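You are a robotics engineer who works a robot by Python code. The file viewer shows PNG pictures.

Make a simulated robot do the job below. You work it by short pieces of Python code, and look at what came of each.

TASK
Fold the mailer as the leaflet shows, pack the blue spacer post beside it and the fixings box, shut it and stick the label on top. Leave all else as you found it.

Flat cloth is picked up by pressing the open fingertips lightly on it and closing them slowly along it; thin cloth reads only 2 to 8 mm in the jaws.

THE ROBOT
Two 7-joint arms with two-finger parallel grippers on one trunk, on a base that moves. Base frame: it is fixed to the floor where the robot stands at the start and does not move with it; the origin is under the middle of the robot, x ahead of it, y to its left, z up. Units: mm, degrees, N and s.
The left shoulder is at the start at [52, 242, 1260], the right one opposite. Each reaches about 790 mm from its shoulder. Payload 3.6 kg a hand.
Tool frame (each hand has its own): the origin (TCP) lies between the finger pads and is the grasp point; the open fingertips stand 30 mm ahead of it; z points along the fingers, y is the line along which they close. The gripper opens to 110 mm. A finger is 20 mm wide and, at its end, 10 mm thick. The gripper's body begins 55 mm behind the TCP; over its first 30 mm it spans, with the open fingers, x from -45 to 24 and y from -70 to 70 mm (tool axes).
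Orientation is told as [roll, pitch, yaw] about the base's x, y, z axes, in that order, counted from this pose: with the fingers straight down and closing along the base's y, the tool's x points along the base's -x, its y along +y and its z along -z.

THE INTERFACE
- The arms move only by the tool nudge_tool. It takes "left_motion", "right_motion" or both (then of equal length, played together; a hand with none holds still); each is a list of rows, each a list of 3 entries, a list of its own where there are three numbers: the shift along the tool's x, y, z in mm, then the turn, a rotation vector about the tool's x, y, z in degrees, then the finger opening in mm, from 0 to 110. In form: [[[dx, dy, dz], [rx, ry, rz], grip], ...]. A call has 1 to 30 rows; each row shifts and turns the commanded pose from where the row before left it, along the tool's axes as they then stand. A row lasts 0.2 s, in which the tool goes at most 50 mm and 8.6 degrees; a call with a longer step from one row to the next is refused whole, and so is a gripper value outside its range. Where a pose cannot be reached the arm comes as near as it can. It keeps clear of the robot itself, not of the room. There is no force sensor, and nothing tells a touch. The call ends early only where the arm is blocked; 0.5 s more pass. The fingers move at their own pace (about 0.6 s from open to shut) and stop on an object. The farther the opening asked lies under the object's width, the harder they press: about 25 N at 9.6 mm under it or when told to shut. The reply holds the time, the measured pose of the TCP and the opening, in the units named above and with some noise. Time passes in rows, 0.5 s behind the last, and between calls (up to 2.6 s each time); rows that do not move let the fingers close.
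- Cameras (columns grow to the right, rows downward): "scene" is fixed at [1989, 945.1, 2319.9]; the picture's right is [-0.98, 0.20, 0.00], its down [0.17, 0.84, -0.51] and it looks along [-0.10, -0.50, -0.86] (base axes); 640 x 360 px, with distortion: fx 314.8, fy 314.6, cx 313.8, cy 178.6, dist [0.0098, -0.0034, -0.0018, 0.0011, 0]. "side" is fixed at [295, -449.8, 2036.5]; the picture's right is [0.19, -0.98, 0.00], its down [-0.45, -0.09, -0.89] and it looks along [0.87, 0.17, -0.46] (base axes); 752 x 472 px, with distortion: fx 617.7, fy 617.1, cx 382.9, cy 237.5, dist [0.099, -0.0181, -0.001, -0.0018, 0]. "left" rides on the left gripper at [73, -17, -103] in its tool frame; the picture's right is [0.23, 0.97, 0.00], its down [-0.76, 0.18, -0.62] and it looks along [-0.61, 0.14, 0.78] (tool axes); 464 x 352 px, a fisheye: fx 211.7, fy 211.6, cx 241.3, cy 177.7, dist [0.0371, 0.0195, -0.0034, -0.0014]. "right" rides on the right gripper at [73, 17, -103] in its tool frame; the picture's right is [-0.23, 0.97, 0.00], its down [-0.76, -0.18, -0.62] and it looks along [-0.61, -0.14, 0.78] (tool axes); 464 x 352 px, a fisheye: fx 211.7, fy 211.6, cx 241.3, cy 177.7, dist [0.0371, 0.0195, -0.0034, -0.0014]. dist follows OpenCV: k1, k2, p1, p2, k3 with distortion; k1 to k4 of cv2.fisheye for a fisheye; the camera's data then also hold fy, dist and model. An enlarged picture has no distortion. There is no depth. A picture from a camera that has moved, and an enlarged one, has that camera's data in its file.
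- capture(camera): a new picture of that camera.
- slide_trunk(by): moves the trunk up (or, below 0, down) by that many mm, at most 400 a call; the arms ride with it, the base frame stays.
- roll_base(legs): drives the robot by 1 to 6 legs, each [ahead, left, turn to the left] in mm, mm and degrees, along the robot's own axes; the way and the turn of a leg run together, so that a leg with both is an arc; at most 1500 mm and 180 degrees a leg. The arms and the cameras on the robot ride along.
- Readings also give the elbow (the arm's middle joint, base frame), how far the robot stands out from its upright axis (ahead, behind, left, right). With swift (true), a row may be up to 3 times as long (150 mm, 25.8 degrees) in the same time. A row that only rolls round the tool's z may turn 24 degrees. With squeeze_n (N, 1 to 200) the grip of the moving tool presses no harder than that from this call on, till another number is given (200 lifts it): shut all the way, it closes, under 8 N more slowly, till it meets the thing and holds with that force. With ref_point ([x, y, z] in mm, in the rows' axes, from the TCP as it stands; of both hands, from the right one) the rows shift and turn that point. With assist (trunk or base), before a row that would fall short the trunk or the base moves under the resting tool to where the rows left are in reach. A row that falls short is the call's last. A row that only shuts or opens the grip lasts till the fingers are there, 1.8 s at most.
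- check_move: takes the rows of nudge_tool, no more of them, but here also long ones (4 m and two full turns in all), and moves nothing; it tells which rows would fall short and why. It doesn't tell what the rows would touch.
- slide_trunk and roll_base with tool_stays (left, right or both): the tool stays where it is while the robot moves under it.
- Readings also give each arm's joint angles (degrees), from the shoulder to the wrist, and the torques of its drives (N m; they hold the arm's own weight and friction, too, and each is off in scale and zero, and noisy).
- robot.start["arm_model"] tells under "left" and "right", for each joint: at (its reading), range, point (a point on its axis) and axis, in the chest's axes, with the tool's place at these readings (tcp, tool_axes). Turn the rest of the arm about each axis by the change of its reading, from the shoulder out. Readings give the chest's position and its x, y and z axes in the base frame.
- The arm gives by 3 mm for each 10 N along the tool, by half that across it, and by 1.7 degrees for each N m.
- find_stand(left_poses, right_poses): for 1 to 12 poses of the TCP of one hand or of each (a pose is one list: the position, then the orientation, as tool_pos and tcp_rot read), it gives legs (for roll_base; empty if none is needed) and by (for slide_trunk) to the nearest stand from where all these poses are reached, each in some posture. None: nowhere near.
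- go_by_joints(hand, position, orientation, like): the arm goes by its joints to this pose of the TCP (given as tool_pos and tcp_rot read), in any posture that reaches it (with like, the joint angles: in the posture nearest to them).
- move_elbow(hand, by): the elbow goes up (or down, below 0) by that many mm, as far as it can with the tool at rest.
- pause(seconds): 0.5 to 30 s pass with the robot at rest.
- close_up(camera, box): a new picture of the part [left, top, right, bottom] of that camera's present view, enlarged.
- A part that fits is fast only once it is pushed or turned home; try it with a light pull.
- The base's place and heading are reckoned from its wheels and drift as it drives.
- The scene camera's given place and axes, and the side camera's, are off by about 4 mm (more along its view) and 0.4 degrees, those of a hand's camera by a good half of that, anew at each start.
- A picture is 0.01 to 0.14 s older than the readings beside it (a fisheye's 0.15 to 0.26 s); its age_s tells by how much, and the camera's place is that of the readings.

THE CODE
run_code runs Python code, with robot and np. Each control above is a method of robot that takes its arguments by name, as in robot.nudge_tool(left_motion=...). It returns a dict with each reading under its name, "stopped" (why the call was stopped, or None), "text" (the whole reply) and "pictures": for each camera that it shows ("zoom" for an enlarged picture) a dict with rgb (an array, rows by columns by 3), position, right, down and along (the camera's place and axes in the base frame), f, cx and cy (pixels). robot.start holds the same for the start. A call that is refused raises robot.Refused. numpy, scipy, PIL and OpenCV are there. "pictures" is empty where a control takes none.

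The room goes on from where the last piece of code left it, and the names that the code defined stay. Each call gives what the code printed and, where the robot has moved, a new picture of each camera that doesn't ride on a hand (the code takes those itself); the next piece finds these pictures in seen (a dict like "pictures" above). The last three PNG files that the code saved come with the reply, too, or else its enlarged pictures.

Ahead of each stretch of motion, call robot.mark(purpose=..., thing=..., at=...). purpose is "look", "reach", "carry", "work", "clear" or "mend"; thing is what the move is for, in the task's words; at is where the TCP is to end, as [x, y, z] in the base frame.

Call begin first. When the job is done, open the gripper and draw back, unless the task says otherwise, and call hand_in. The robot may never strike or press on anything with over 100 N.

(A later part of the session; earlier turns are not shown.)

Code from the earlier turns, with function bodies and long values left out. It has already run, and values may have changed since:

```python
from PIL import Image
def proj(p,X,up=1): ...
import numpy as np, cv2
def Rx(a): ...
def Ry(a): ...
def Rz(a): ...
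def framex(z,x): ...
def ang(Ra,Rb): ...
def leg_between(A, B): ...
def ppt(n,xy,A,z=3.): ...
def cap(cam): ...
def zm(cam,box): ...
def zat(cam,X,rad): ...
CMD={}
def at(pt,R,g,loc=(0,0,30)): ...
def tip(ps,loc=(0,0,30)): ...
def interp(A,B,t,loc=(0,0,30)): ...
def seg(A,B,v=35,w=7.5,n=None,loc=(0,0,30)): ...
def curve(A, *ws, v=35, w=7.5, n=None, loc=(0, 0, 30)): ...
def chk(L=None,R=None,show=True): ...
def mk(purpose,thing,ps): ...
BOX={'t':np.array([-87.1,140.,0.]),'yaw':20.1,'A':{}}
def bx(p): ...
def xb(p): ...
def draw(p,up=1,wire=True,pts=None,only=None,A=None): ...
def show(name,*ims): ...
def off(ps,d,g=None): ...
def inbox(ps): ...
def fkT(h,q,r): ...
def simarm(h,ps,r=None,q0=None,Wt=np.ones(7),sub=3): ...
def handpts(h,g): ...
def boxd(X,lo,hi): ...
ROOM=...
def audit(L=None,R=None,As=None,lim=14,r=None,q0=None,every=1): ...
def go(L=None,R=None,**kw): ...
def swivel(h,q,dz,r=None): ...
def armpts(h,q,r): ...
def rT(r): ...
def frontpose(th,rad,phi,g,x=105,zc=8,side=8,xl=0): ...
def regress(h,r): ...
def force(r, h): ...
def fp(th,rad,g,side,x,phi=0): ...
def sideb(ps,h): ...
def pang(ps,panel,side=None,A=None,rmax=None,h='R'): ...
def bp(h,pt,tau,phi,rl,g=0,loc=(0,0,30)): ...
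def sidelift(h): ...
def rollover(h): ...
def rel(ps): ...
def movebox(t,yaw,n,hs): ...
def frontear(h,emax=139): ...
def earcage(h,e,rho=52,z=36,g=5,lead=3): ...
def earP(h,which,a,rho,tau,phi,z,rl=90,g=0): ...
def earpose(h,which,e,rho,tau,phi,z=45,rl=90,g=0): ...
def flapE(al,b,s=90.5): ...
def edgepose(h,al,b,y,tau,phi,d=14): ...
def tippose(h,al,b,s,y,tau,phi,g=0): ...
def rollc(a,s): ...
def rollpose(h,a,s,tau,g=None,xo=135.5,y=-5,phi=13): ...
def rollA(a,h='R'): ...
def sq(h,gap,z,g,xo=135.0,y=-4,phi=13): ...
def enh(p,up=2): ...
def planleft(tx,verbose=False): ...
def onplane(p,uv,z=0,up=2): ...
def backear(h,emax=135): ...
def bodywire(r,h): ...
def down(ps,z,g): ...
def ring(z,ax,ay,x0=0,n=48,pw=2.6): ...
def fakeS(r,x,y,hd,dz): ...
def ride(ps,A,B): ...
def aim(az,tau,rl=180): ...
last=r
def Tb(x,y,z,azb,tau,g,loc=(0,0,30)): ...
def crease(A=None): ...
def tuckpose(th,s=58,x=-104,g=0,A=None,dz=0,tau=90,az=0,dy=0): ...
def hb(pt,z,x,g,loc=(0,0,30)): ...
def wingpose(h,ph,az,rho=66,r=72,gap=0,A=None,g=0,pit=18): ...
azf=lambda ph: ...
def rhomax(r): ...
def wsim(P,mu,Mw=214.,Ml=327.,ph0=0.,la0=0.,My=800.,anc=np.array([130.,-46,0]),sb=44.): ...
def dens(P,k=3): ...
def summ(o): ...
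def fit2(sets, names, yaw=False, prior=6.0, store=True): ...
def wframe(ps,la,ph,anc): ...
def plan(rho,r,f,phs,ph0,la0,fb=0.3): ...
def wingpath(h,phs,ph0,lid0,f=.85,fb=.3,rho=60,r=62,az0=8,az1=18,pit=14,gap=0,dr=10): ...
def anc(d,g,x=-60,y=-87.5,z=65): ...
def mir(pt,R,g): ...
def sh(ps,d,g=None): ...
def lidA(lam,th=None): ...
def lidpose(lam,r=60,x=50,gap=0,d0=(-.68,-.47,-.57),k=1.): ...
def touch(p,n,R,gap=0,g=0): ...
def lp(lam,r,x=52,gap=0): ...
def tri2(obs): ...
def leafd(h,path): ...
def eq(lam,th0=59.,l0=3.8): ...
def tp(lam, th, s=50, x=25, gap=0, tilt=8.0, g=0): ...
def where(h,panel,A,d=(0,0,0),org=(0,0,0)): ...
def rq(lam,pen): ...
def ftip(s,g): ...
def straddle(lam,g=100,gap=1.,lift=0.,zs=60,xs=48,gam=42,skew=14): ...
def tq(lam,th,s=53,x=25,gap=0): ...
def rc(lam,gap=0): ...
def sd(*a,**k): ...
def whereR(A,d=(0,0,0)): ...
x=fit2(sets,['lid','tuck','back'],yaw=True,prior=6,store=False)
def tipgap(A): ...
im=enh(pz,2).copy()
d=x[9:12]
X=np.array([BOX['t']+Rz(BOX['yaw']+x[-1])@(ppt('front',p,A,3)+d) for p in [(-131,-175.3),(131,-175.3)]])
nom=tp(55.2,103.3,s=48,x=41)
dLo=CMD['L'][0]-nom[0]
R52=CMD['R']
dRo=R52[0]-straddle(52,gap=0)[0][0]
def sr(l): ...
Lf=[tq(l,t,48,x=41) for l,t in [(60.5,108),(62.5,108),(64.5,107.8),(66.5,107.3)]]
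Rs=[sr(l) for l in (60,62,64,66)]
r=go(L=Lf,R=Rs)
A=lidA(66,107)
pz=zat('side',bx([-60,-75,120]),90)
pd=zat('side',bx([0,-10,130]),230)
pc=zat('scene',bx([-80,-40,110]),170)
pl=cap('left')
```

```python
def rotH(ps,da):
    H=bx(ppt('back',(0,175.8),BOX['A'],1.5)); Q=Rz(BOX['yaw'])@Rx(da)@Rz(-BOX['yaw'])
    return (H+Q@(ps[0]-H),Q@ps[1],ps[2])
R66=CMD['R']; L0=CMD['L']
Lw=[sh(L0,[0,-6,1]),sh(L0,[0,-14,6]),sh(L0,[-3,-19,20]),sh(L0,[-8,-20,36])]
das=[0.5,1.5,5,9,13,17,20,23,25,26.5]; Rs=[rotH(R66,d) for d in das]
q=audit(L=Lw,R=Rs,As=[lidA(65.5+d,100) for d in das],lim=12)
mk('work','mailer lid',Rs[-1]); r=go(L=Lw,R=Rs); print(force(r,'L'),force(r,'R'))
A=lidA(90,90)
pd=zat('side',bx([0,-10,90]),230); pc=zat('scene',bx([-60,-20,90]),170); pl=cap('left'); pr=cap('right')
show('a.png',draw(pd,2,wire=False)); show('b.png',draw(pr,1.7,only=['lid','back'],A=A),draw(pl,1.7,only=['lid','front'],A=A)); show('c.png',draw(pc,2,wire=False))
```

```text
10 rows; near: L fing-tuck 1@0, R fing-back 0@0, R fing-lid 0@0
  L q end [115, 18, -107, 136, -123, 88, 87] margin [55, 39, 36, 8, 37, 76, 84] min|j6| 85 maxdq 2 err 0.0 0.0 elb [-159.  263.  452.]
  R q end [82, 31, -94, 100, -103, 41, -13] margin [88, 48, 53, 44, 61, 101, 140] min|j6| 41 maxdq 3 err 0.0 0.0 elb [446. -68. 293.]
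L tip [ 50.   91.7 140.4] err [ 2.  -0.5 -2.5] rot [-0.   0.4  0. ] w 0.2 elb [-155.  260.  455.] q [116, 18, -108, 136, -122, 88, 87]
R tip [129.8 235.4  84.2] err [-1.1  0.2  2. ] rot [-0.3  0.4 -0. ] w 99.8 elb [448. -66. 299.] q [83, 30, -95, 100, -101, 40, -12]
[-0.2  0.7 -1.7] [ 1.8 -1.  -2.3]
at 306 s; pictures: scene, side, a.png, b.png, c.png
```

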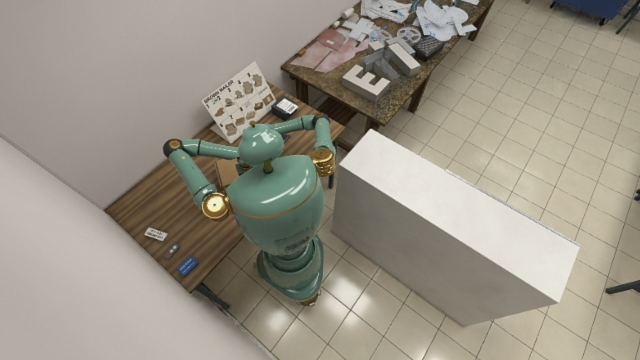

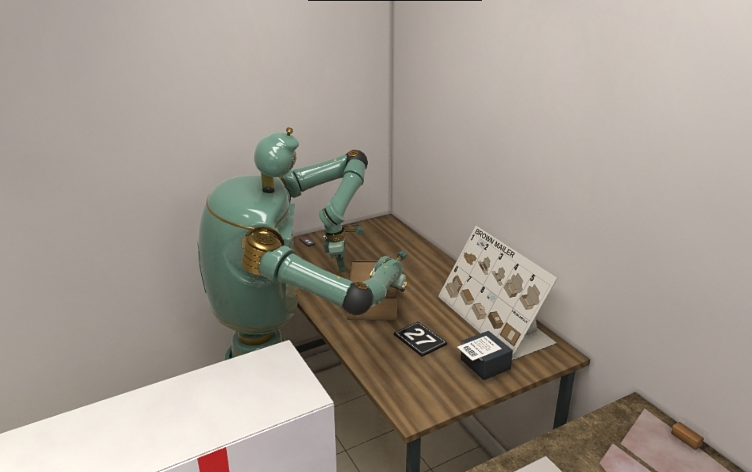

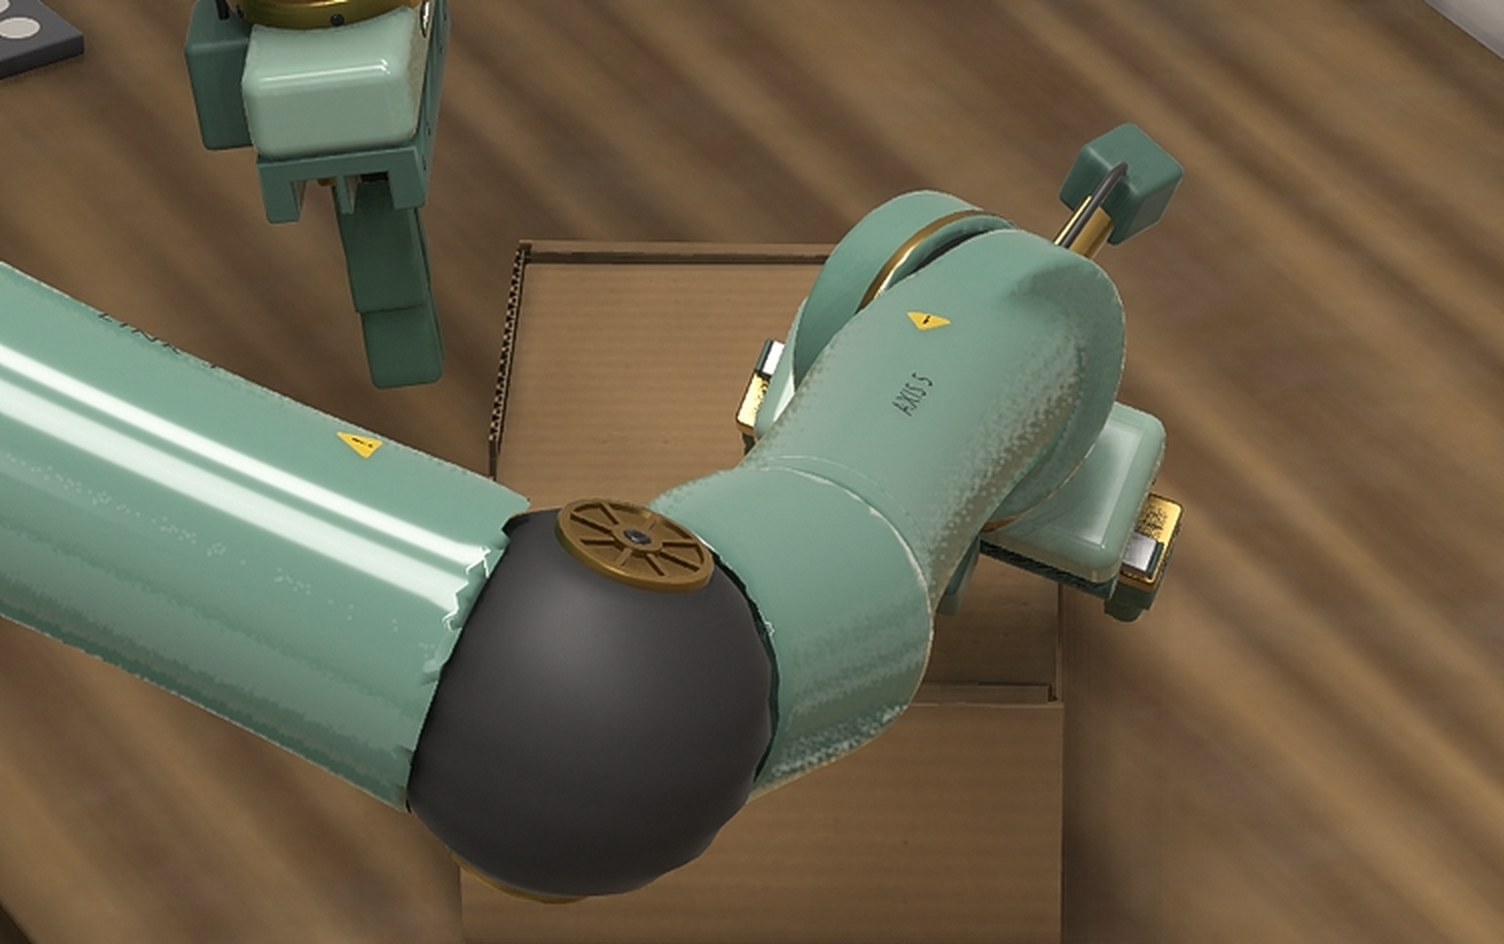

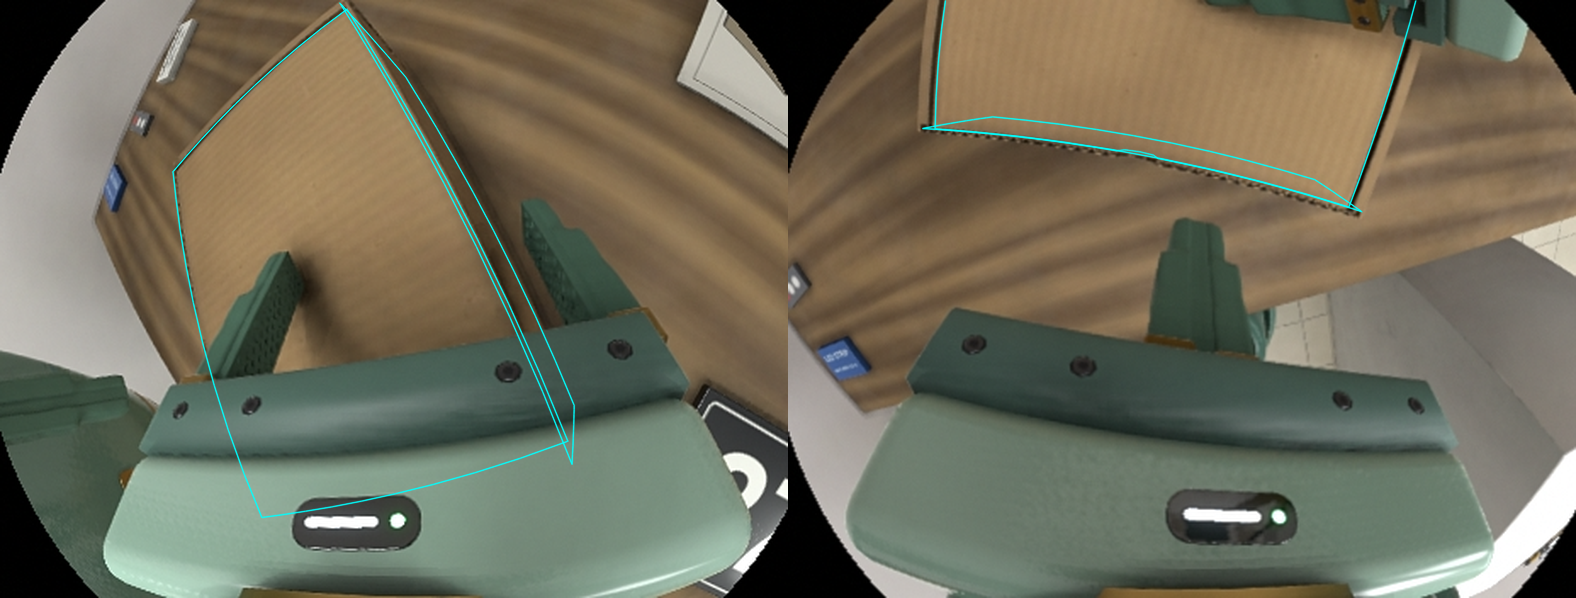

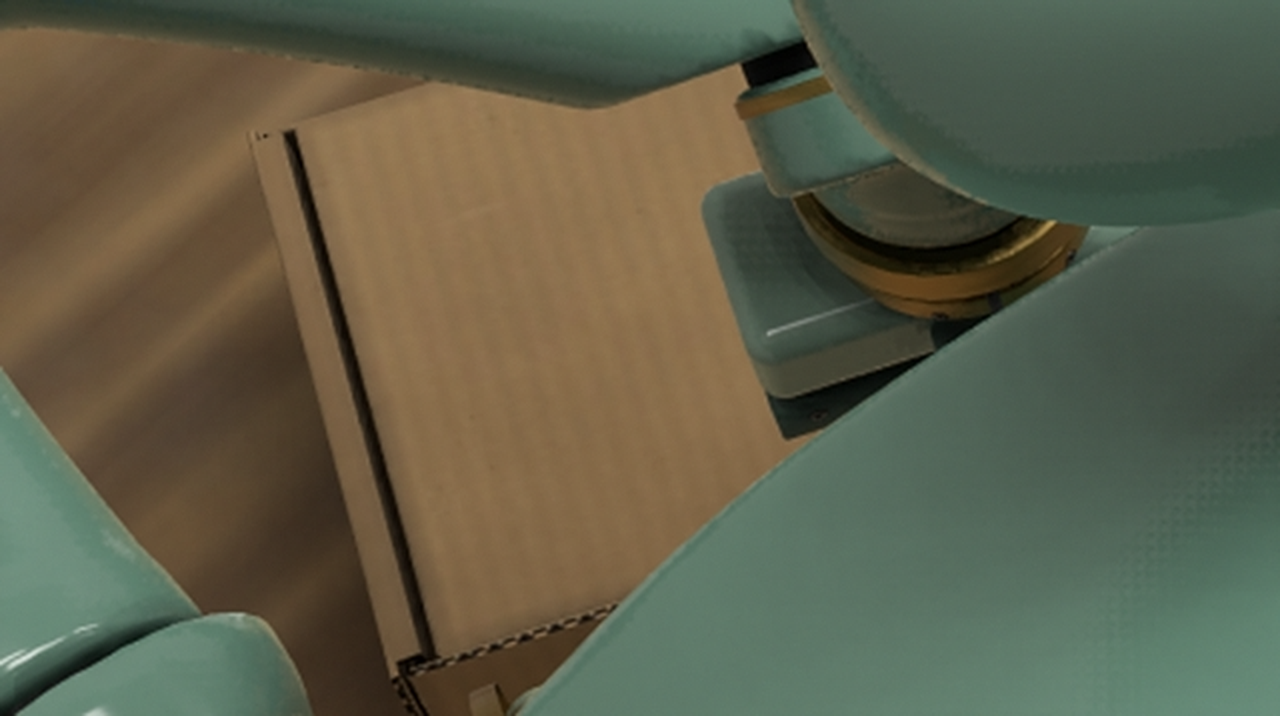

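```python
zs=zm('side',[445,318,525,388]); zc=zm('scene',[262,90,310,124])
show('a.png',draw(zs,2,wire=False)); show('b.png',draw(zc,2,wire=False))
z1=zm('side',[452,336,482,366]); show('c.png',draw(z1,1.6,wire=False))
```

```text
at 306 s; pictures: a.png, b.png, c.png
```

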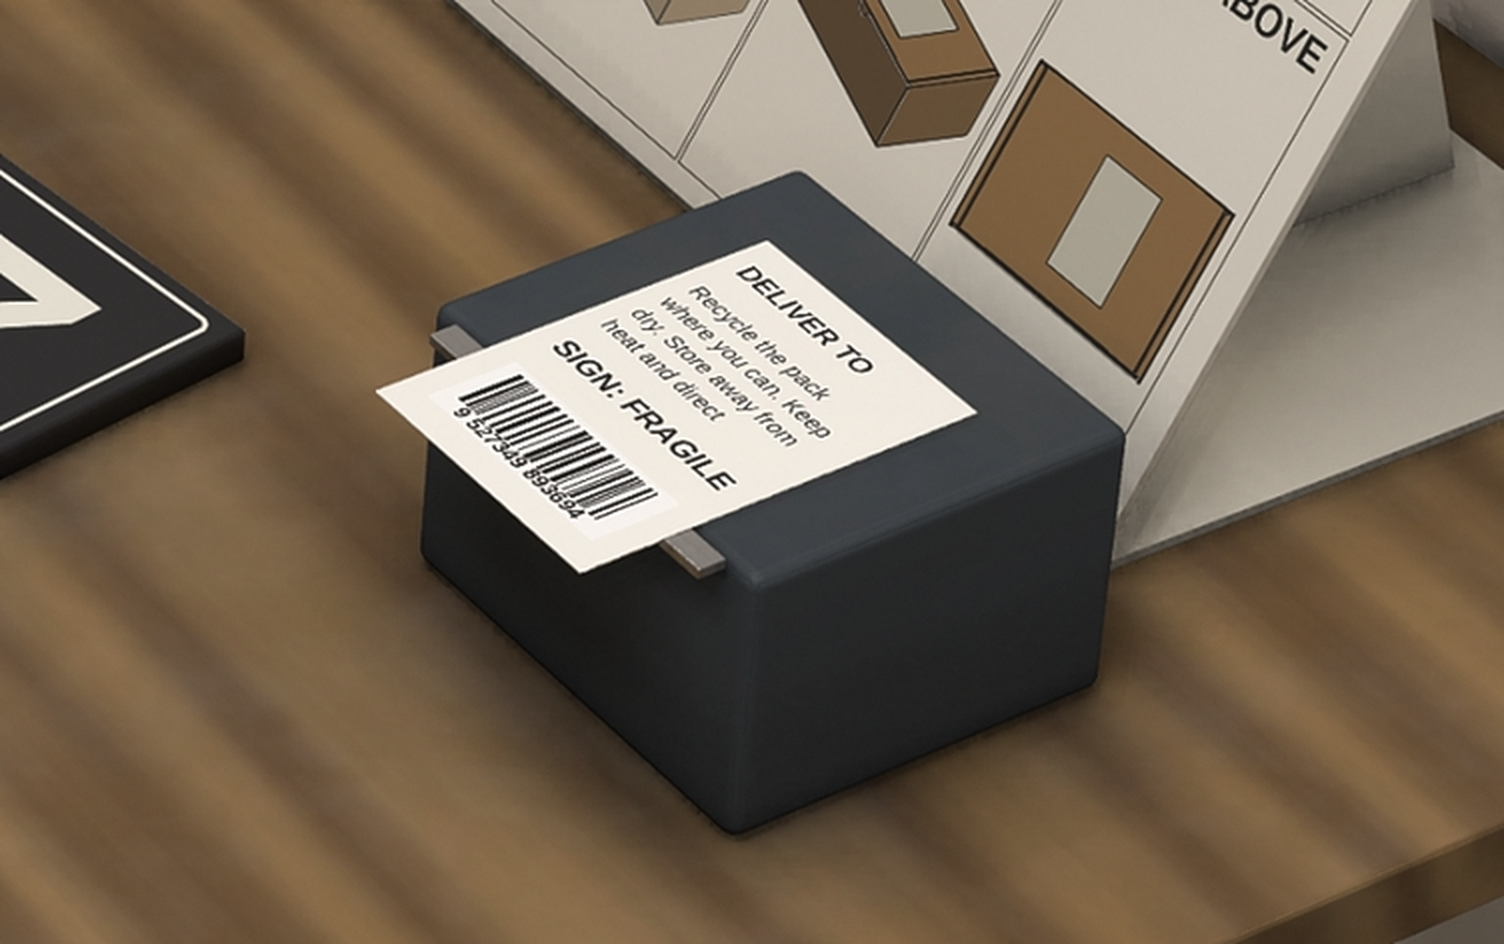

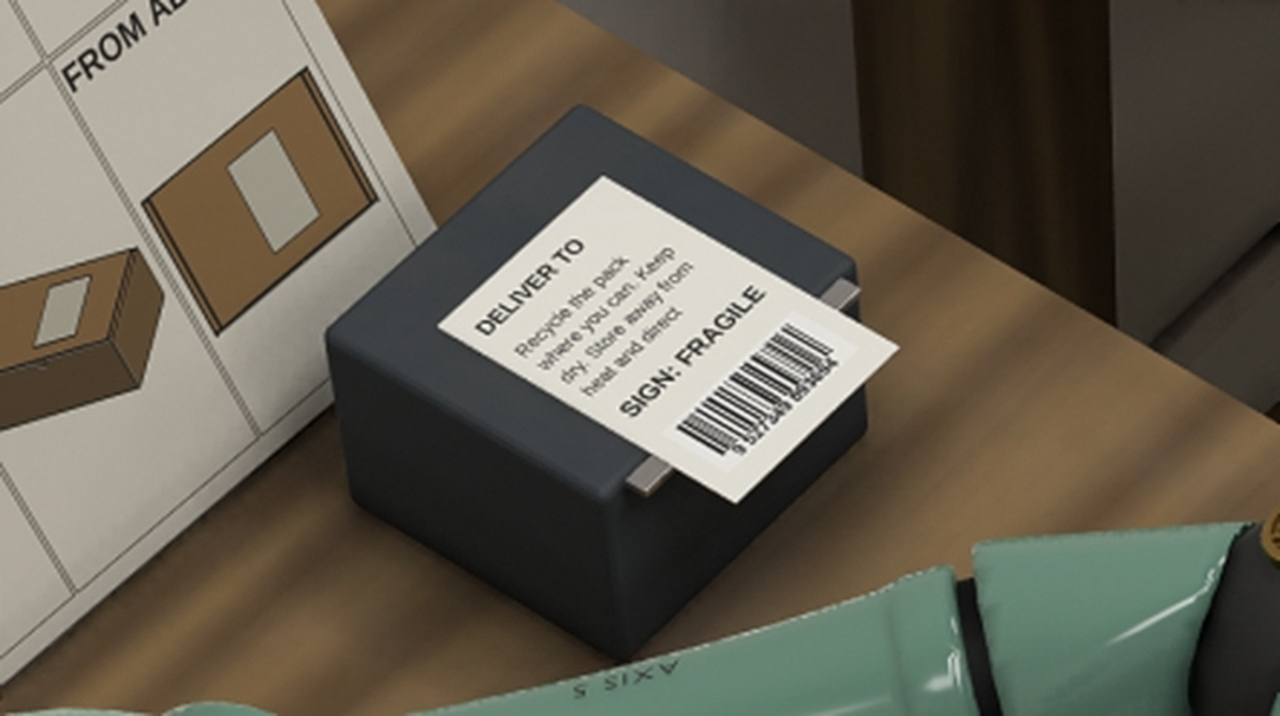

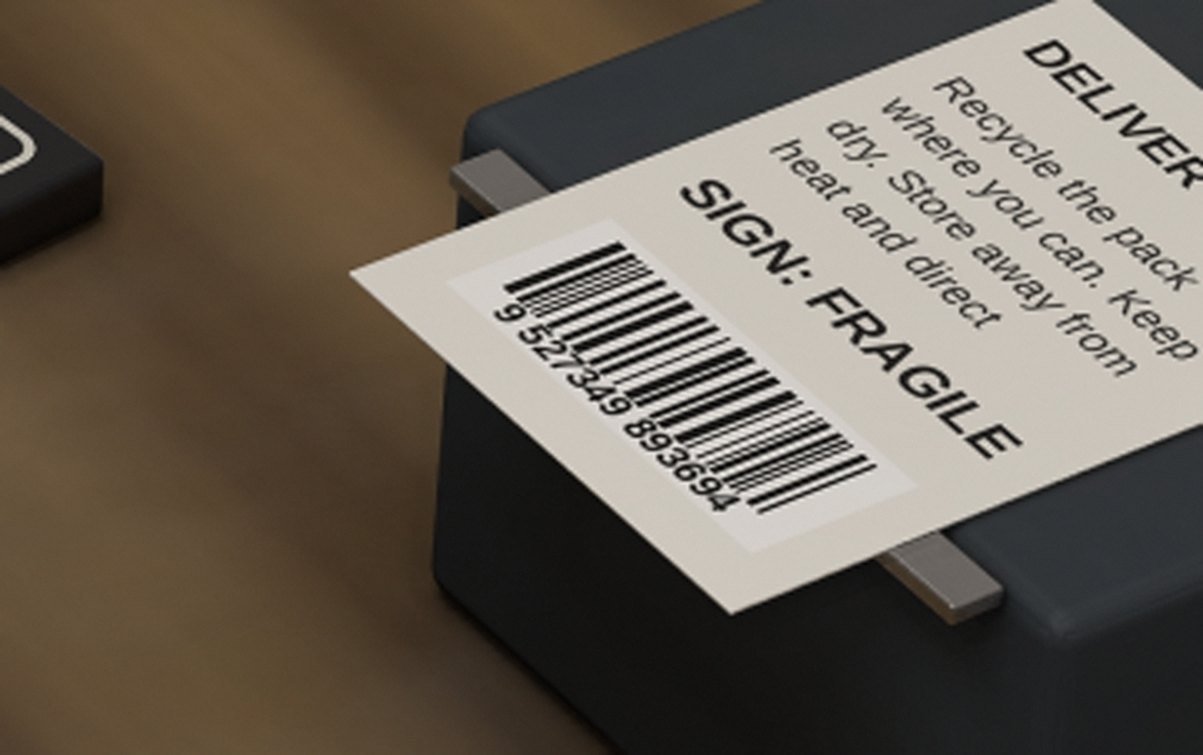

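```python
def tri3(obs):
    M=np.zeros((3,3));b=np.zeros(3);L=[]
    for p,uv,up in obs:
        o=p['position']; d=onplane(p,uv,0,up)-o; d=d/np.linalg.norm(d); K=np.eye(3)-np.outer(d,d); M+=K;b+=K@o; L.append((o,K))
    X=np.linalg.solve(M,b); return X,max(np.linalg.norm(K@(X-o)) for o,K in L)
pts={'FL':((376,390),(737,504)),'FR':((581,574),(900,348)),'BR':((978,412),(603,175)),'BL':((767,240),(437,326)),'barL':((430,336),(640,492)),'barR':((700,572),(860,290))}
LB={}
for k,(a,b) in pts.items():
    LB[k],e=tri3([(zs,a,2),(zc,b,2)]); print(k,LB[k].round(1),round(e,1))
print('w',np.linalg.norm(LB['FL']-LB['FR']),np.linalg.norm(LB['BL']-LB['BR']),'l',np.linalg.norm(LB['FL']-LB['BL']),np.linalg.norm(LB['FR']-LB['BR']))
v=(LB['BL']+LB['BR']-LB['FL']-LB['FR']); print('az',np.degrees(np.arctan2(v[1],v[0])), 'overhang',(LB['barL']+LB['barR']-LB['FL']-LB['FR'])@v/np.linalg.norm(v)/2)
print('foot',onplane(zs,(735,836),0,2),onplane(zs,(421,555),0,2),onplane(zs,(1098,682),0,2),onplane(zc,(620,660),0,2))
H=cv2.getPerspectiveTransform(np.float32([(949,223),(1139,383),(1236,215),(1042,59)]),np.float32([(-135,-89),(135,-89),(135,89),(-135,89)]))
print(cv2.perspectiveTransform(np.float32([[(1046,261),(1102,308),(1162,198),(1107,154)]]),H).round(1))
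H=cv2.getPerspectiveTransform(np.float32([(217,336),(378,201),(307,66),(142,202)]),np.float32([(-135,-89),(135,-89),(135,89),(-135,89)]))
print(cv2.perspectiveTransform(np.float32([[(274,254),(320,216),(274,128),(227,167)]]),H).round(1))
```

```text
FL [538.6 241.1  77.9] 1.4
FR [615.  242.3  77.5] 1.3
BR [613.7 356.5  78. ] 1.1
BL [537.3 355.7  77.8] 1.1
barL [525.7 266.7  75.9] 0.6
barR [626.4 266.9  76.2] 1.2
w 76.47763520599891 76.4684627614037 l 114.6182256446594 114.2395331200995
az 90.66028477577726 overhang 25.150963045818138
foot [631.9 280.7   0. ] [514.3 278.3   0. ] [630.8 388.1   0. ] [519.4 276.4  -0. ]
[[[-19.1 -57.2]
  [ 59.9 -57.3]
  [ 56.9  58.1]
  [-19.3  57.7]]]
[[[-18.7 -57.4]
  [ 57.9 -57.8]
  [ 59.2  57.6]
  [-18.3  57.5]]]
at 306 s; pictures: none, as the robot has not moved
```

```python
BOX['A'].update(lid=88.7,tuck=90)
ROOM['disp']=([514+5,277,0],[632+5,389,77]); 
E=(LB['FL']+LB['FR'])/2+[4,0,0]; E[2]=78
def lab(az,pit,side): # hand along az, pitched down by pit, closing axis upright, camera to the left (+1) or right (-1)
    return Rz(az)@Ry(pit)@framex([1,0,0],[0,side,0])
R0_=CMD['R']; up=off(R0_,[0,0,22],100)
for side in (1,-1):
    Rg=lab(91,0,side); pre=at(E+[0,-22,1],Rg,26); grip=at(E+[0,17,1],Rg,26)
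    mid=interp(up,pre,.5); mid=at([380,205,165],mid[1],60)
    way=curve(up,off(up,[12,0,22],95),mid,pre,v=40,w=8.3)
    print('side',side,ang(up[1],Rg)); q=audit(R=way+[grip],lim=20)
    print([s[1].round().tolist() for s in simarm('R',way)][::3]); c=chk(R=way+[grip])
```

```text
side 1 103.89586521865492
15 rows; near: R fing-disp 18@14, R body-table 7@13, R arm-cab -46@13
  R q end [46, 43, -48, 54, -164, -37, -32] margin [74, 57, 47, 25, 0, 120, 139] min|j6| 2 maxdq 20 err 0.0 0.0 elb [ 455. -193.  194.]
[[462.0, -75.0, 326.0], [503.0, -147.0, 357.0], [520.0, -231.0, 357.0], [514.0, -271.0, 317.0], [476.0, -265.0, 216.0]]
check(15 rows): every row is in reach
side -1 111.40533119495366
16 rows; near: R fing-disp 18@15, R body-table 7@15, R arm-cab -58@14, R arm-table -9@15
  R q end [43, 40, -38, 54, -17, 37, -43] margin [83, 58, 55, 38, 67, 120, 126] min|j6| 34 maxdq 9 err 0.0 0.0 elb [ 445. -193.  181.]
[[463.0, -80.0, 317.0], [499.0, -172.0, 292.0], [502.0, -245.0, 270.0], [490.0, -270.0, 243.0], [468.0, -262.0, 204.0]]
check(16 rows): every row is in reach
at 306 s; pictures: scene, side
```

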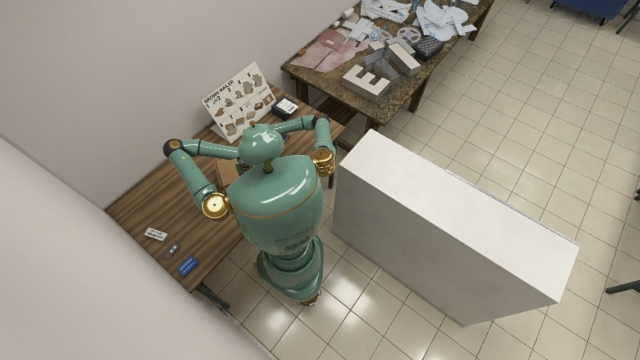

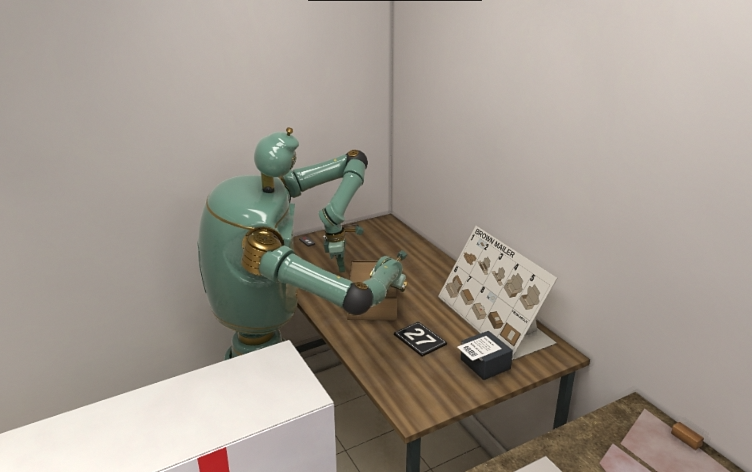

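```python
def cabd(h,S,r=None):
    r=r or last; out=[]
    for s in S:
        X,ra=armpts(h,s[0],r); out.append(((boxd(X,*ROOM['cab'])-ra).min(),(boxd(X,*ROOM['table'])-ra).min()))
    return np.array(out).min(0).round()
q_up=simarm('R',[up])[-1][0]
res=[]
for side in (1,-1):
  for az in (91,82):
    Rg=lab(az,0,side); u=Rg[:,2]; grip=at(E+[0,17,1],Rg,26); pre=at(E+[0,17,1]-u*36,Rg,26)
    for dz in (0,60,120):
      q0=q_up if dz==0 else swivel('R',q_up,dz)
      if isinstance(q0,tuple): q0=q0[0]
      for name,mp,f in(('a',[400,235,150],.45),('b',[470,250,175],.3),('c',[440,260,160],.65)):
        mid=at(mp,interp(up,pre,f)[1],60); m2=at(E+[-22,-26,18],interp(up,pre,.88)[1],34)
        way=curve(up,off(up,[12,0,22],95),mid,m2,pre,v=40,w=8.3)+[grip]
        S=simarm('R',way,q0=q0); Q=np.array([s[0] for s in S])
        print(side,az,dz,name,len(way),cabd('R',S),Q[-1].round().astype(int).tolist(),S[-1][1].round(),int(np.abs(Q[:,5]).min()),round(max(s[3] for s in S),1))
```

```text
1 91 0 a 15 [-2. 37.] [58, 47, -76, 54, -129, -42, -48] [ 475. -183.  229.] 2 0.0
1 91 0 b 19 [-66.  -1.] [-66, 132, 17, 85, -59, -61, -67] [ 505. -155.  404.] 13 84.1
1 91 0 c 15 [-43.  37.] [46, 43, -48, 54, -163, -37, -32] [ 455. -193.  194.] 2 0.0
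1 91 60 a 15 [-27.  37.] [51, 45, -59, 54, -149, -38, -40] [ 464. -191.  208.] 1 0.0
1 91 60 b 19 [-53.   5.] [20, 60, -57, 65, -9, -3, -171] [ 459. -323.  205.] 3 388.5
1 91 60 c 15 [-44.  37.] [46, 43, -48, 54, -164, -37, -32] [ 455. -193.  194.] 2 0.0
1 91 120 a 15 [-37.  37.] [48, 44, -52, 54, -158, -37, -35] [ 458. -192.  199.] 1 0.0
1 91 120 b 19 [-66.   4.] [29, 33, -5, 75, -87, 36, -171] [ 409. -225.  139.] 8 587.5
1 91 120 c 15 [28. 37.] [68, 48, -97, 54, -108, -48, -53] [ 483. -169.  253.] 1 0.0
1 82 0 a 15 [-66.  37.] [38, 40, -36, 64, -164, -21, -47] [ 438. -210.  170.] 1 0.0
1 82 0 b 19 [-66.  37.] [38, 40, -36, 64, -164, -21, -47] [ 438. -210.  169.] 0 0.0
1 82 0 c 15 [-66.  37.] [38, 40, -36, 64, -164, -21, -47] [ 438. -210.  169.] 1 0.0
1 82 60 a 15 [-66.  37.] [38, 40, -36, 64, -164, -21, -47] [ 438. -210.  169.] 1 0.0
1 82 60 b 19 [-66.  37.] [38, 40, -36, 64, -164, -21, -47] [ 438. -210.  169.] 0 0.0
1 82 60 c 15 [-66.  37.] [38, 40, -36, 64, -164, -21, -47] [ 438. -210.  169.] 1 0.0
1 82 120 a 15 [-66.  37.] [38, 40, -36, 64, -164, -21, -47] [ 438. -210.  169.] 1 0.0
1 82 120 b 19 [82. 37.] [84, 45, -130, 64, -62, -59, -73] [ 490. -140.  296.] 6 0.0
1 82 120 c 15 [57. 36.] [77, 48, -116, 64, -72, -52, -76] [ 491. -160.  279.] 2 0.0
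-1 91 0 a 16 [-56.  -9.] [43, 40, -40, 54, -15, 37, -45] [ 446. -193.  183.] 35 0.0
-1 91 0 b 20 [-47.  -6.] [45, 42, -45, 54, -6, 37, -49] [ 452. -193.  190.] 35 0.0
-1 91 0 c 16 [-63. -11.] [42, 39, -34, 54, -23, 37, -40] [ 440. -193.  175.] 34 0.0
-1 91 60 a 16 [-38.  -2.] [48, 44, -52, 54, 2, 37, -54] [ 458. -192.  199.] 28 0.0
-1 91 60 b 20 [-26.   2.] [51, 45, -59, 54, 12, 38, -59] [ 464. -191.  209.] 30 0.0
-1 91 60 c 16 [-48.  -6.] [45, 42, -45, 54, -7, 37, -49] [ 451. -193.  189.] 26 0.0
-1 91 120 a 16 [-9.  7.] [56, 47, -71, 54, 24, 40, -67] [ 472. -186.  223.] 14 0.0
-1 91 120 b 20 [ 5. 11.] [61, 48, -81, 54, 34, 43, -72] [ 478. -180.  235.] 15 0.0
-1 91 120 c 16 [-21.   3.] [52, 46, -63, 54, 16, 39, -62] [ 467. -189.  213.] 14 0.0
-1 82 0 a 16 [-66.  -8.] [35, 37, -28, 64, -12, 21, -46] [ 427. -209.  158.] 19 0.0
-1 82 0 b 20 [-66.  -2.] [37, 39, -33, 64, 0, 21, -54] [ 435. -210.  166.] 19 0.0
-1 82 0 c 17 [-66. -13.] [34, 35, -23, 64, -25, 22, -37] [ 418. -207.  149.] 20 0.0
-1 82 60 a 16 [-66.   1.] [38, 40, -36, 64, 6, 21, -58] [ 439. -210.  170.] 19 0.0
-1 82 60 b 20 [-58.  10.] [41, 43, -44, 64, 22, 23, -70] [ 449. -210.  182.] 21 0.0
-1 82 60 c 17 [-66.  -7.] [36, 38, -29, 64, -10, 21, -47] [ 428. -209.  159.] 19 0.0
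-1 82 120 a 16 [-46.  17.] [44, 45, -51, 64, 33, 25, -78] [ 457. -208.  193.] 14 0.0
-1 82 120 b 20 [-21.  26.] [51, 48, -66, 64, 50, 30, -89] [ 471. -202.  214.] 15 0.0
-1 82 120 c 17 [-64.   6.] [40, 42, -41, 64, 16, 22, -65] [ 445. -210.  177.] 13 0.0
at 306 s; pictures: none, as the robot has not moved
```

```python
print(rT(last))
Rg=lab(91,0,1); grip=at(E+[0,17,1],Rg,24); pre=at(E+[0,-26,10],Rg,100)
qs=simarm('R',seg(at(E+[0,17,1],Rg,24),pre),q0=np.array([80.,47,-120,54,-80,-55,-65]))
def ik(h,ps,q0,r=None):
    q=np.array(q0,float)
    for i in range(4): q=simarm(h,[ps]*3,r,q)[-1][0]
    return q
def jpath(h,qa,qb,n=14,g=100,r=None):
    out=[]
    for t in np.linspace(0,1,n+1)[1:]:
        q=qa+(qb-qa)*t; P,R,pts,axs=fkT(h,q,r or last); out.append(((P,R,g),q,pts[3]))
    return out
for seed in ([80.,47,-120,60,-80,-55,-65],[88.,42,-135,60,-60,-62,-70]):
    qt=ik('R',pre,seed); P,R,pts,_=fkT('R',qt,last); print('target',qt.round(),(P-pre[0]).round(1),round(ang(R,pre[1]),1),pts[3].round())
    up=off(R0_,[6,0,45],100); qa=simarm('R',seg(R0_,up))[-1][0]
    J=jpath('R',qa,qt); print([tip(j[0]).round().tolist() for j in J]); print('cab',cabd('R',[(j[1],) for j in J]))
    low=[(np.vstack(list(handpts('R',100).values()))@j[0][1].T+j[0][0]) for j in J]
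    print('min z',[int(X[:,2].min()) for X in low],'disp',[int(boxd(X,*ROOM['disp']).min()) for X in low],'box',[int(boxd((X-BOX['t'])@Rz(BOX['yaw']),[-137,-90,0],[137,90,92]).min()) for X in low])
    lift=at(E+[-5,-5,75],lab(91,6,1),0)
    S=simarm('R',seg(pre,grip)+seg(grip,lift),q0=qt); print(cabd('R',S),S[-1][0].round(),S[-1][1].round())
```

```text
(np.float64(-44.9767782255019), np.float64(-214.43616268543565), 63.49999999999999)
target [  81.   54. -123.   66.  -85.  -59.  -60.] [-0. -0.  0.] 0.0 [ 504. -186.  298.]
[[162.0, 256.0, 117.0], [190.0, 274.0, 108.0], [221.0, 289.0, 100.0], [255.0, 301.0, 92.0], [290.0, 308.0, 85.0], [326.0, 312.0, 80.0], [362.0, 312.0, 76.0], [399.0, 309.0, 73.0], [435.0, 301.0, 72.0], [469.0, 290.0, 73.0], [501.0, 275.0, 75.0], [531.0, 258.0, 78.0], [557.0, 238.0, 83.0], [581.0, 216.0, 88.0]]
cab [69. 46.]
min z [100, 96, 89, 74, 61, 49, 38, 29, 23, 18, 15, 13, 13, 15] disp [244, 216, 188, 159, 132, 106, 82, 64, 50, 34, 31, 24, 41, 61] box [25, 11, 0, 9, 26, 52, 84, 116, 150, 177, 195, 216, 241, 268]
[70. 37.] [  98.   59. -128.   79.  -89.  -40.  -66.] [ 516. -201.  354.]
target [  89.   49. -140.   66.  -71.  -67.  -58.] [0. 0. 0.] 0.0 [ 502. -161.  316.]
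[[159.0, 253.0, 114.0], [185.0, 270.0, 102.0], [214.0, 283.0, 90.0], [246.0, 294.0, 80.0], [280.0, 302.0, 71.0], [316.0, 306.0, 65.0], [353.0, 307.0, 60.0], [391.0, 303.0, 57.0], [428.0, 297.0, 57.0], [464.0, 286.0, 59.0], [498.0, 273.0, 64.0], [529.0, 256.0, 70.0], [557.0, 237.0, 79.0], [581.0, 216.0, 88.0]]
cab [96. 46.]
min z [96, 88, 81, 65, 49, 36, 24, 15, 9, 6, 5, 7, 9, 15] disp [246, 218, 190, 162, 134, 107, 81, 59, 45, 25, 26, 27, 43, 61] box [23, 6, 0, 0, 13, 42, 75, 109, 143, 171, 191, 214, 240, 268]
[97. 37.] [ 108.   53. -147.   79.  -76.  -50.  -64.] [ 512. -175.  381.]
at 306 s; pictures: none, as the robot has not moved
```

```python
up=off(R0_,[55,-25,105],26); Rup=curve(R0_,off(R0_,[0,0,22],100),off(R0_,[14,-6,60],100),up,v=30)
qa=simarm('R',Rup)[-1][0]
pre2=at(E+[0,-42,52],lab(91,6,1),26); qt=ik('R',pre2,[86.,52,-122,70,-88,-52,-62]); print(qa.round(),qt.round(),fkT('R',qt,last)[2][3].round())
J=jpath('R',qa,qt,g=26); print([tip(j[0]).round().tolist() for j in J]); print('cab',cabd('R',[(j[1],) for j in J]))
low=[(np.vstack(list(handpts('R',26).values()))@j[0][1].T+j[0][0]) for j in J]
print('min z',[int(X[:,2].min()) for X in low],'disp',[int(boxd(X,*ROOM['disp']).min()) for X in low],'box',[int(boxd((X-BOX['t'])@Rz(BOX['yaw']),[-137,-90,0],[137,90,92]).min()) for X in low])
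pre=at(E+[0,-18,1],Rg,24); lift=at(E+[-5,-5,85],lab(91,6,1),0)
S=simarm('R',seg(pre2,pre)+seg(pre,grip),q0=qt); print('grip',cabd('R',S),S[-1][0].round(),S[-1][1].round()); qg=S[-1][0]
S=simarm('R',seg(grip,lift),q0=qg); ql=S[-1][0]; print('lift',cabd('R',S),ql.round(),S[-1][1].round())
A0=rT(last)
def plc(pit,h=0,g=0,y=57,x=20):  # label's far edge at (x,y), h over the lid
    return inbox(at([x,y,92+h],lab(90,pit,1),g,(0,0,30+114.4-17)))
for B in [(-105,-335,63.5),(-130,-330,75),(-150,-350,70),(-110,-370,70),(-170,-310,70),(-150,-320,60)]:
    rf=fakeS(last,*B,0); l2_=ride(lift,A0,B); Lr=ride(CMD['L'],A0,B)
    way=curve(l2_,plc(10,45),plc(14,0),v=40)
    print('B',B,np.round(leg_between(A0,B)))
    sv=dict(CMD); CMD['R']=l2_; CMD['L']=Lr
    Lp=seg(Lr,Tb(20,45,94,90,5,0))
    audit(R=way,L=Lp,r=rf,q0={'R':ql,'L':np.array(last['left_joint angles'])},lim=12); CMD.update(sv)
```

```text
[ 94.  42. -90. 109. -92.  52. -19.] [  94.   63. -127.   80.  -92.  -43.  -65.] [ 518. -226.  344.]
[[211.0, 230.0, 178.0], [238.0, 247.0, 169.0], [267.0, 261.0, 161.0], [297.0, 272.0, 154.0], [329.0, 279.0, 147.0], [361.0, 283.0, 141.0], [394.0, 283.0, 137.0], [426.0, 280.0, 133.0], [456.0, 274.0, 131.0], [486.0, 264.0, 129.0], [513.0, 252.0, 129.0], [538.0, 237.0, 129.0], [561.0, 219.0, 129.0], [581.0, 200.0, 130.0]]
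cab [ 90. 111.]
min z [167, 160, 151, 141, 132, 124, 117, 109, 98, 88, 80, 74, 70, 68] disp [242, 217, 194, 171, 151, 135, 117, 95, 73, 50, 41, 52, 67, 85] box [77, 70, 69, 80, 100, 121, 134, 154, 180, 208, 231, 244, 260, 280]
grip [64. 37.] [  79.   45. -121.   54.  -86.  -58.  -55.] [ 486. -146.  279.]
lift [87. 73.] [  99.   60. -127.   80.  -91.  -38.  -66.] [ 517. -207.  358.]
B (-105, -335, 63.5) [-135.   -0.    0.]
13 rows; near: L fing-lid 2@8, R arm-cab 28@1, LR fing-fing 22@7, LR body-fing 4@6, LR body-body 23@5, LR body-cam 3@4
  L q end [104, 7, -113, 62, -103, 82, 24] margin [54, 30, 34, 13, 44, 78, 92] min|j6| 80 maxdq 12 err 0.0 0.0 elb [-158.  130.  391.]
  R q end [60, 0, -92, 96, 19, -127, -134] margin [75, 22, 26, 24, 102, 33, 35] min|j6| 34 maxdq 26 err 0.0 0.0 elb [ 226. -143.  178.]
B (-130, -330, 75) [-138.   39.   12.]
10 rows; near: L fing-lid 2@9, LR fing-fing 2@7, LR fing-body 28@5, LR fing-cam 5@4, LR body-fing 6@5, LR body-body 2@5, LR body-cam 1@4
  L q end [98, -20, -111, 29, -100, 87, 6] margin [55, 3, 36, 15, 44, 77, 92] min|j6| 82 maxdq 17 err 9.4 1.1 elb [-142.   50.  360.]
  R q end [56, 16, -87, 109, 23, -138, -128] margin [75, 39, 27, 20, 108, 22, 38] min|j6| 35 maxdq 27 err 0.0 0.0 elb [ 238. -113.  166.]
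B (-150, -350, 70) [-166.   43.    7.]
10 rows; near: L fing-lid 2@9, LR fing-fing 1@7, LR fing-body 26@5, LR fing-cam 4@4, LR body-fing 4@6, LR body-body 1@5, LR body-cam 0@4
  L q end [98, -19, -115, 23, -96, 88, 3] margin [55, 4, 32, 15, 45, 76, 92] min|j6| 81 maxdq 19 err 11.1 1.3 elb [-135.   35.  357.]
  R q end [63, 13, -91, 103, 23, -128, -131] margin [75, 36, 27, 26, 107, 32, 37] min|j6| 35 maxdq 27 err 0.0 0.0 elb [ 228. -137.  191.]
B (-110, -370, 70) [-169.   -2.    7.]
11 rows; near: L fing-lid 2@9, LR fing-fing 1@7, LR fing-body 33@6, LR fing-cam 12@4, LR body-fing 2@6, LR body-body 1@5, LR body-cam 1@5
  L q end [97, -15, -113, 22, -99, 90, -2] margin [54, 8, 34, 14, 44, 74, 92] min|j6| 81 maxdq 29 err 0.0 0.0 elb [-111.   28.  354.]
  R q end [63, 5, -91, 94, 22, -127, -132] margin [75, 28, 27, 28, 106, 33, 36] min|j6| 35 maxdq 27 err 0.0 0.0 elb [ 226. -140.  189.]
B (-170, -310, 70) [-137.   77.    7.]
10 rows; near: L fing-lid 2@9, LR fing-fing 1@7, LR fing-cam 14@4, LR body-fing 6@5, LR body-body 1@5, LR body-cam 2@4
  L q end [95, -18, -99, 30, -117, 93, 9] margin [55, 5, 36, 14, 44, 71, 91] min|j6| 82 maxdq 17 err 7.7 0.9 elb [-156.   75.  350.]
  R q end [59, 19, -91, 113, 22, -133, -129] margin [75, 42, 26, 19, 106, 27, 38] min|j6| 35 maxdq 26 err 0.0 0.0 elb [ 233. -125.  179.]
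B (-150, -320, 60) [-143.   43.   -3.]
13 rows; near: L fing-lid 2@8, R arm-cab 14@1, LR fing-fing 25@7, LR body-fing 7@6, LR body-body 29@5, LR body-cam 9@4
  L q end [104, 5, -112, 58, -103, 83, 26] margin [54, 28, 35, 13, 44, 78, 92] min|j6| 81 maxdq 13 err 0.0 0.0 elb [-162.  141.  388.]
  R q end [63, 5, -95, 100, 19, -122, -135] margin [75, 28, 26, 24, 101, 38, 35] min|j6| 34 maxdq 25 err 0.0 0.0 elb [ 220. -153.  188.]
at 306 s; pictures: none, as the robot has not moved
```

```python
mk('clear','mailer lid',Rup[1]); 
u1=off(R0_,[0,0,10],100); u2=off(R0_,[2,0,26],100)
r=go(R=[u1,u2])
pd=zat('side',bx([0,-10,90]),230); pc=zat('scene',bx([-60,-20,90]),170); pl=zm('left',[70,0,390,150]); 
show('a.png',draw(pd,1.4,wire=False),draw(pc,1.4,wire=False)); show('b.png',draw(pl,2.6,wire=False))
```

```text
L tip [ 50.1  92.  140.3] err [ 2.2 -0.2 -2.6] rot [-0.   0.4  0. ] w 0.2 elb [-155.  261.  455.] q [116, 18, -108, 136, -122, 88, 87]
R tip [132.8 233.6 107.9] err [-0.1 -1.6 -0.3] rot [-0.1  0.3  0.1] w 99.4 elb [453. -67. 311.] q [86, 32, -94, 103, -101, 43, -11]
at 307 s; pictures: scene, side, a.png, b.png
```

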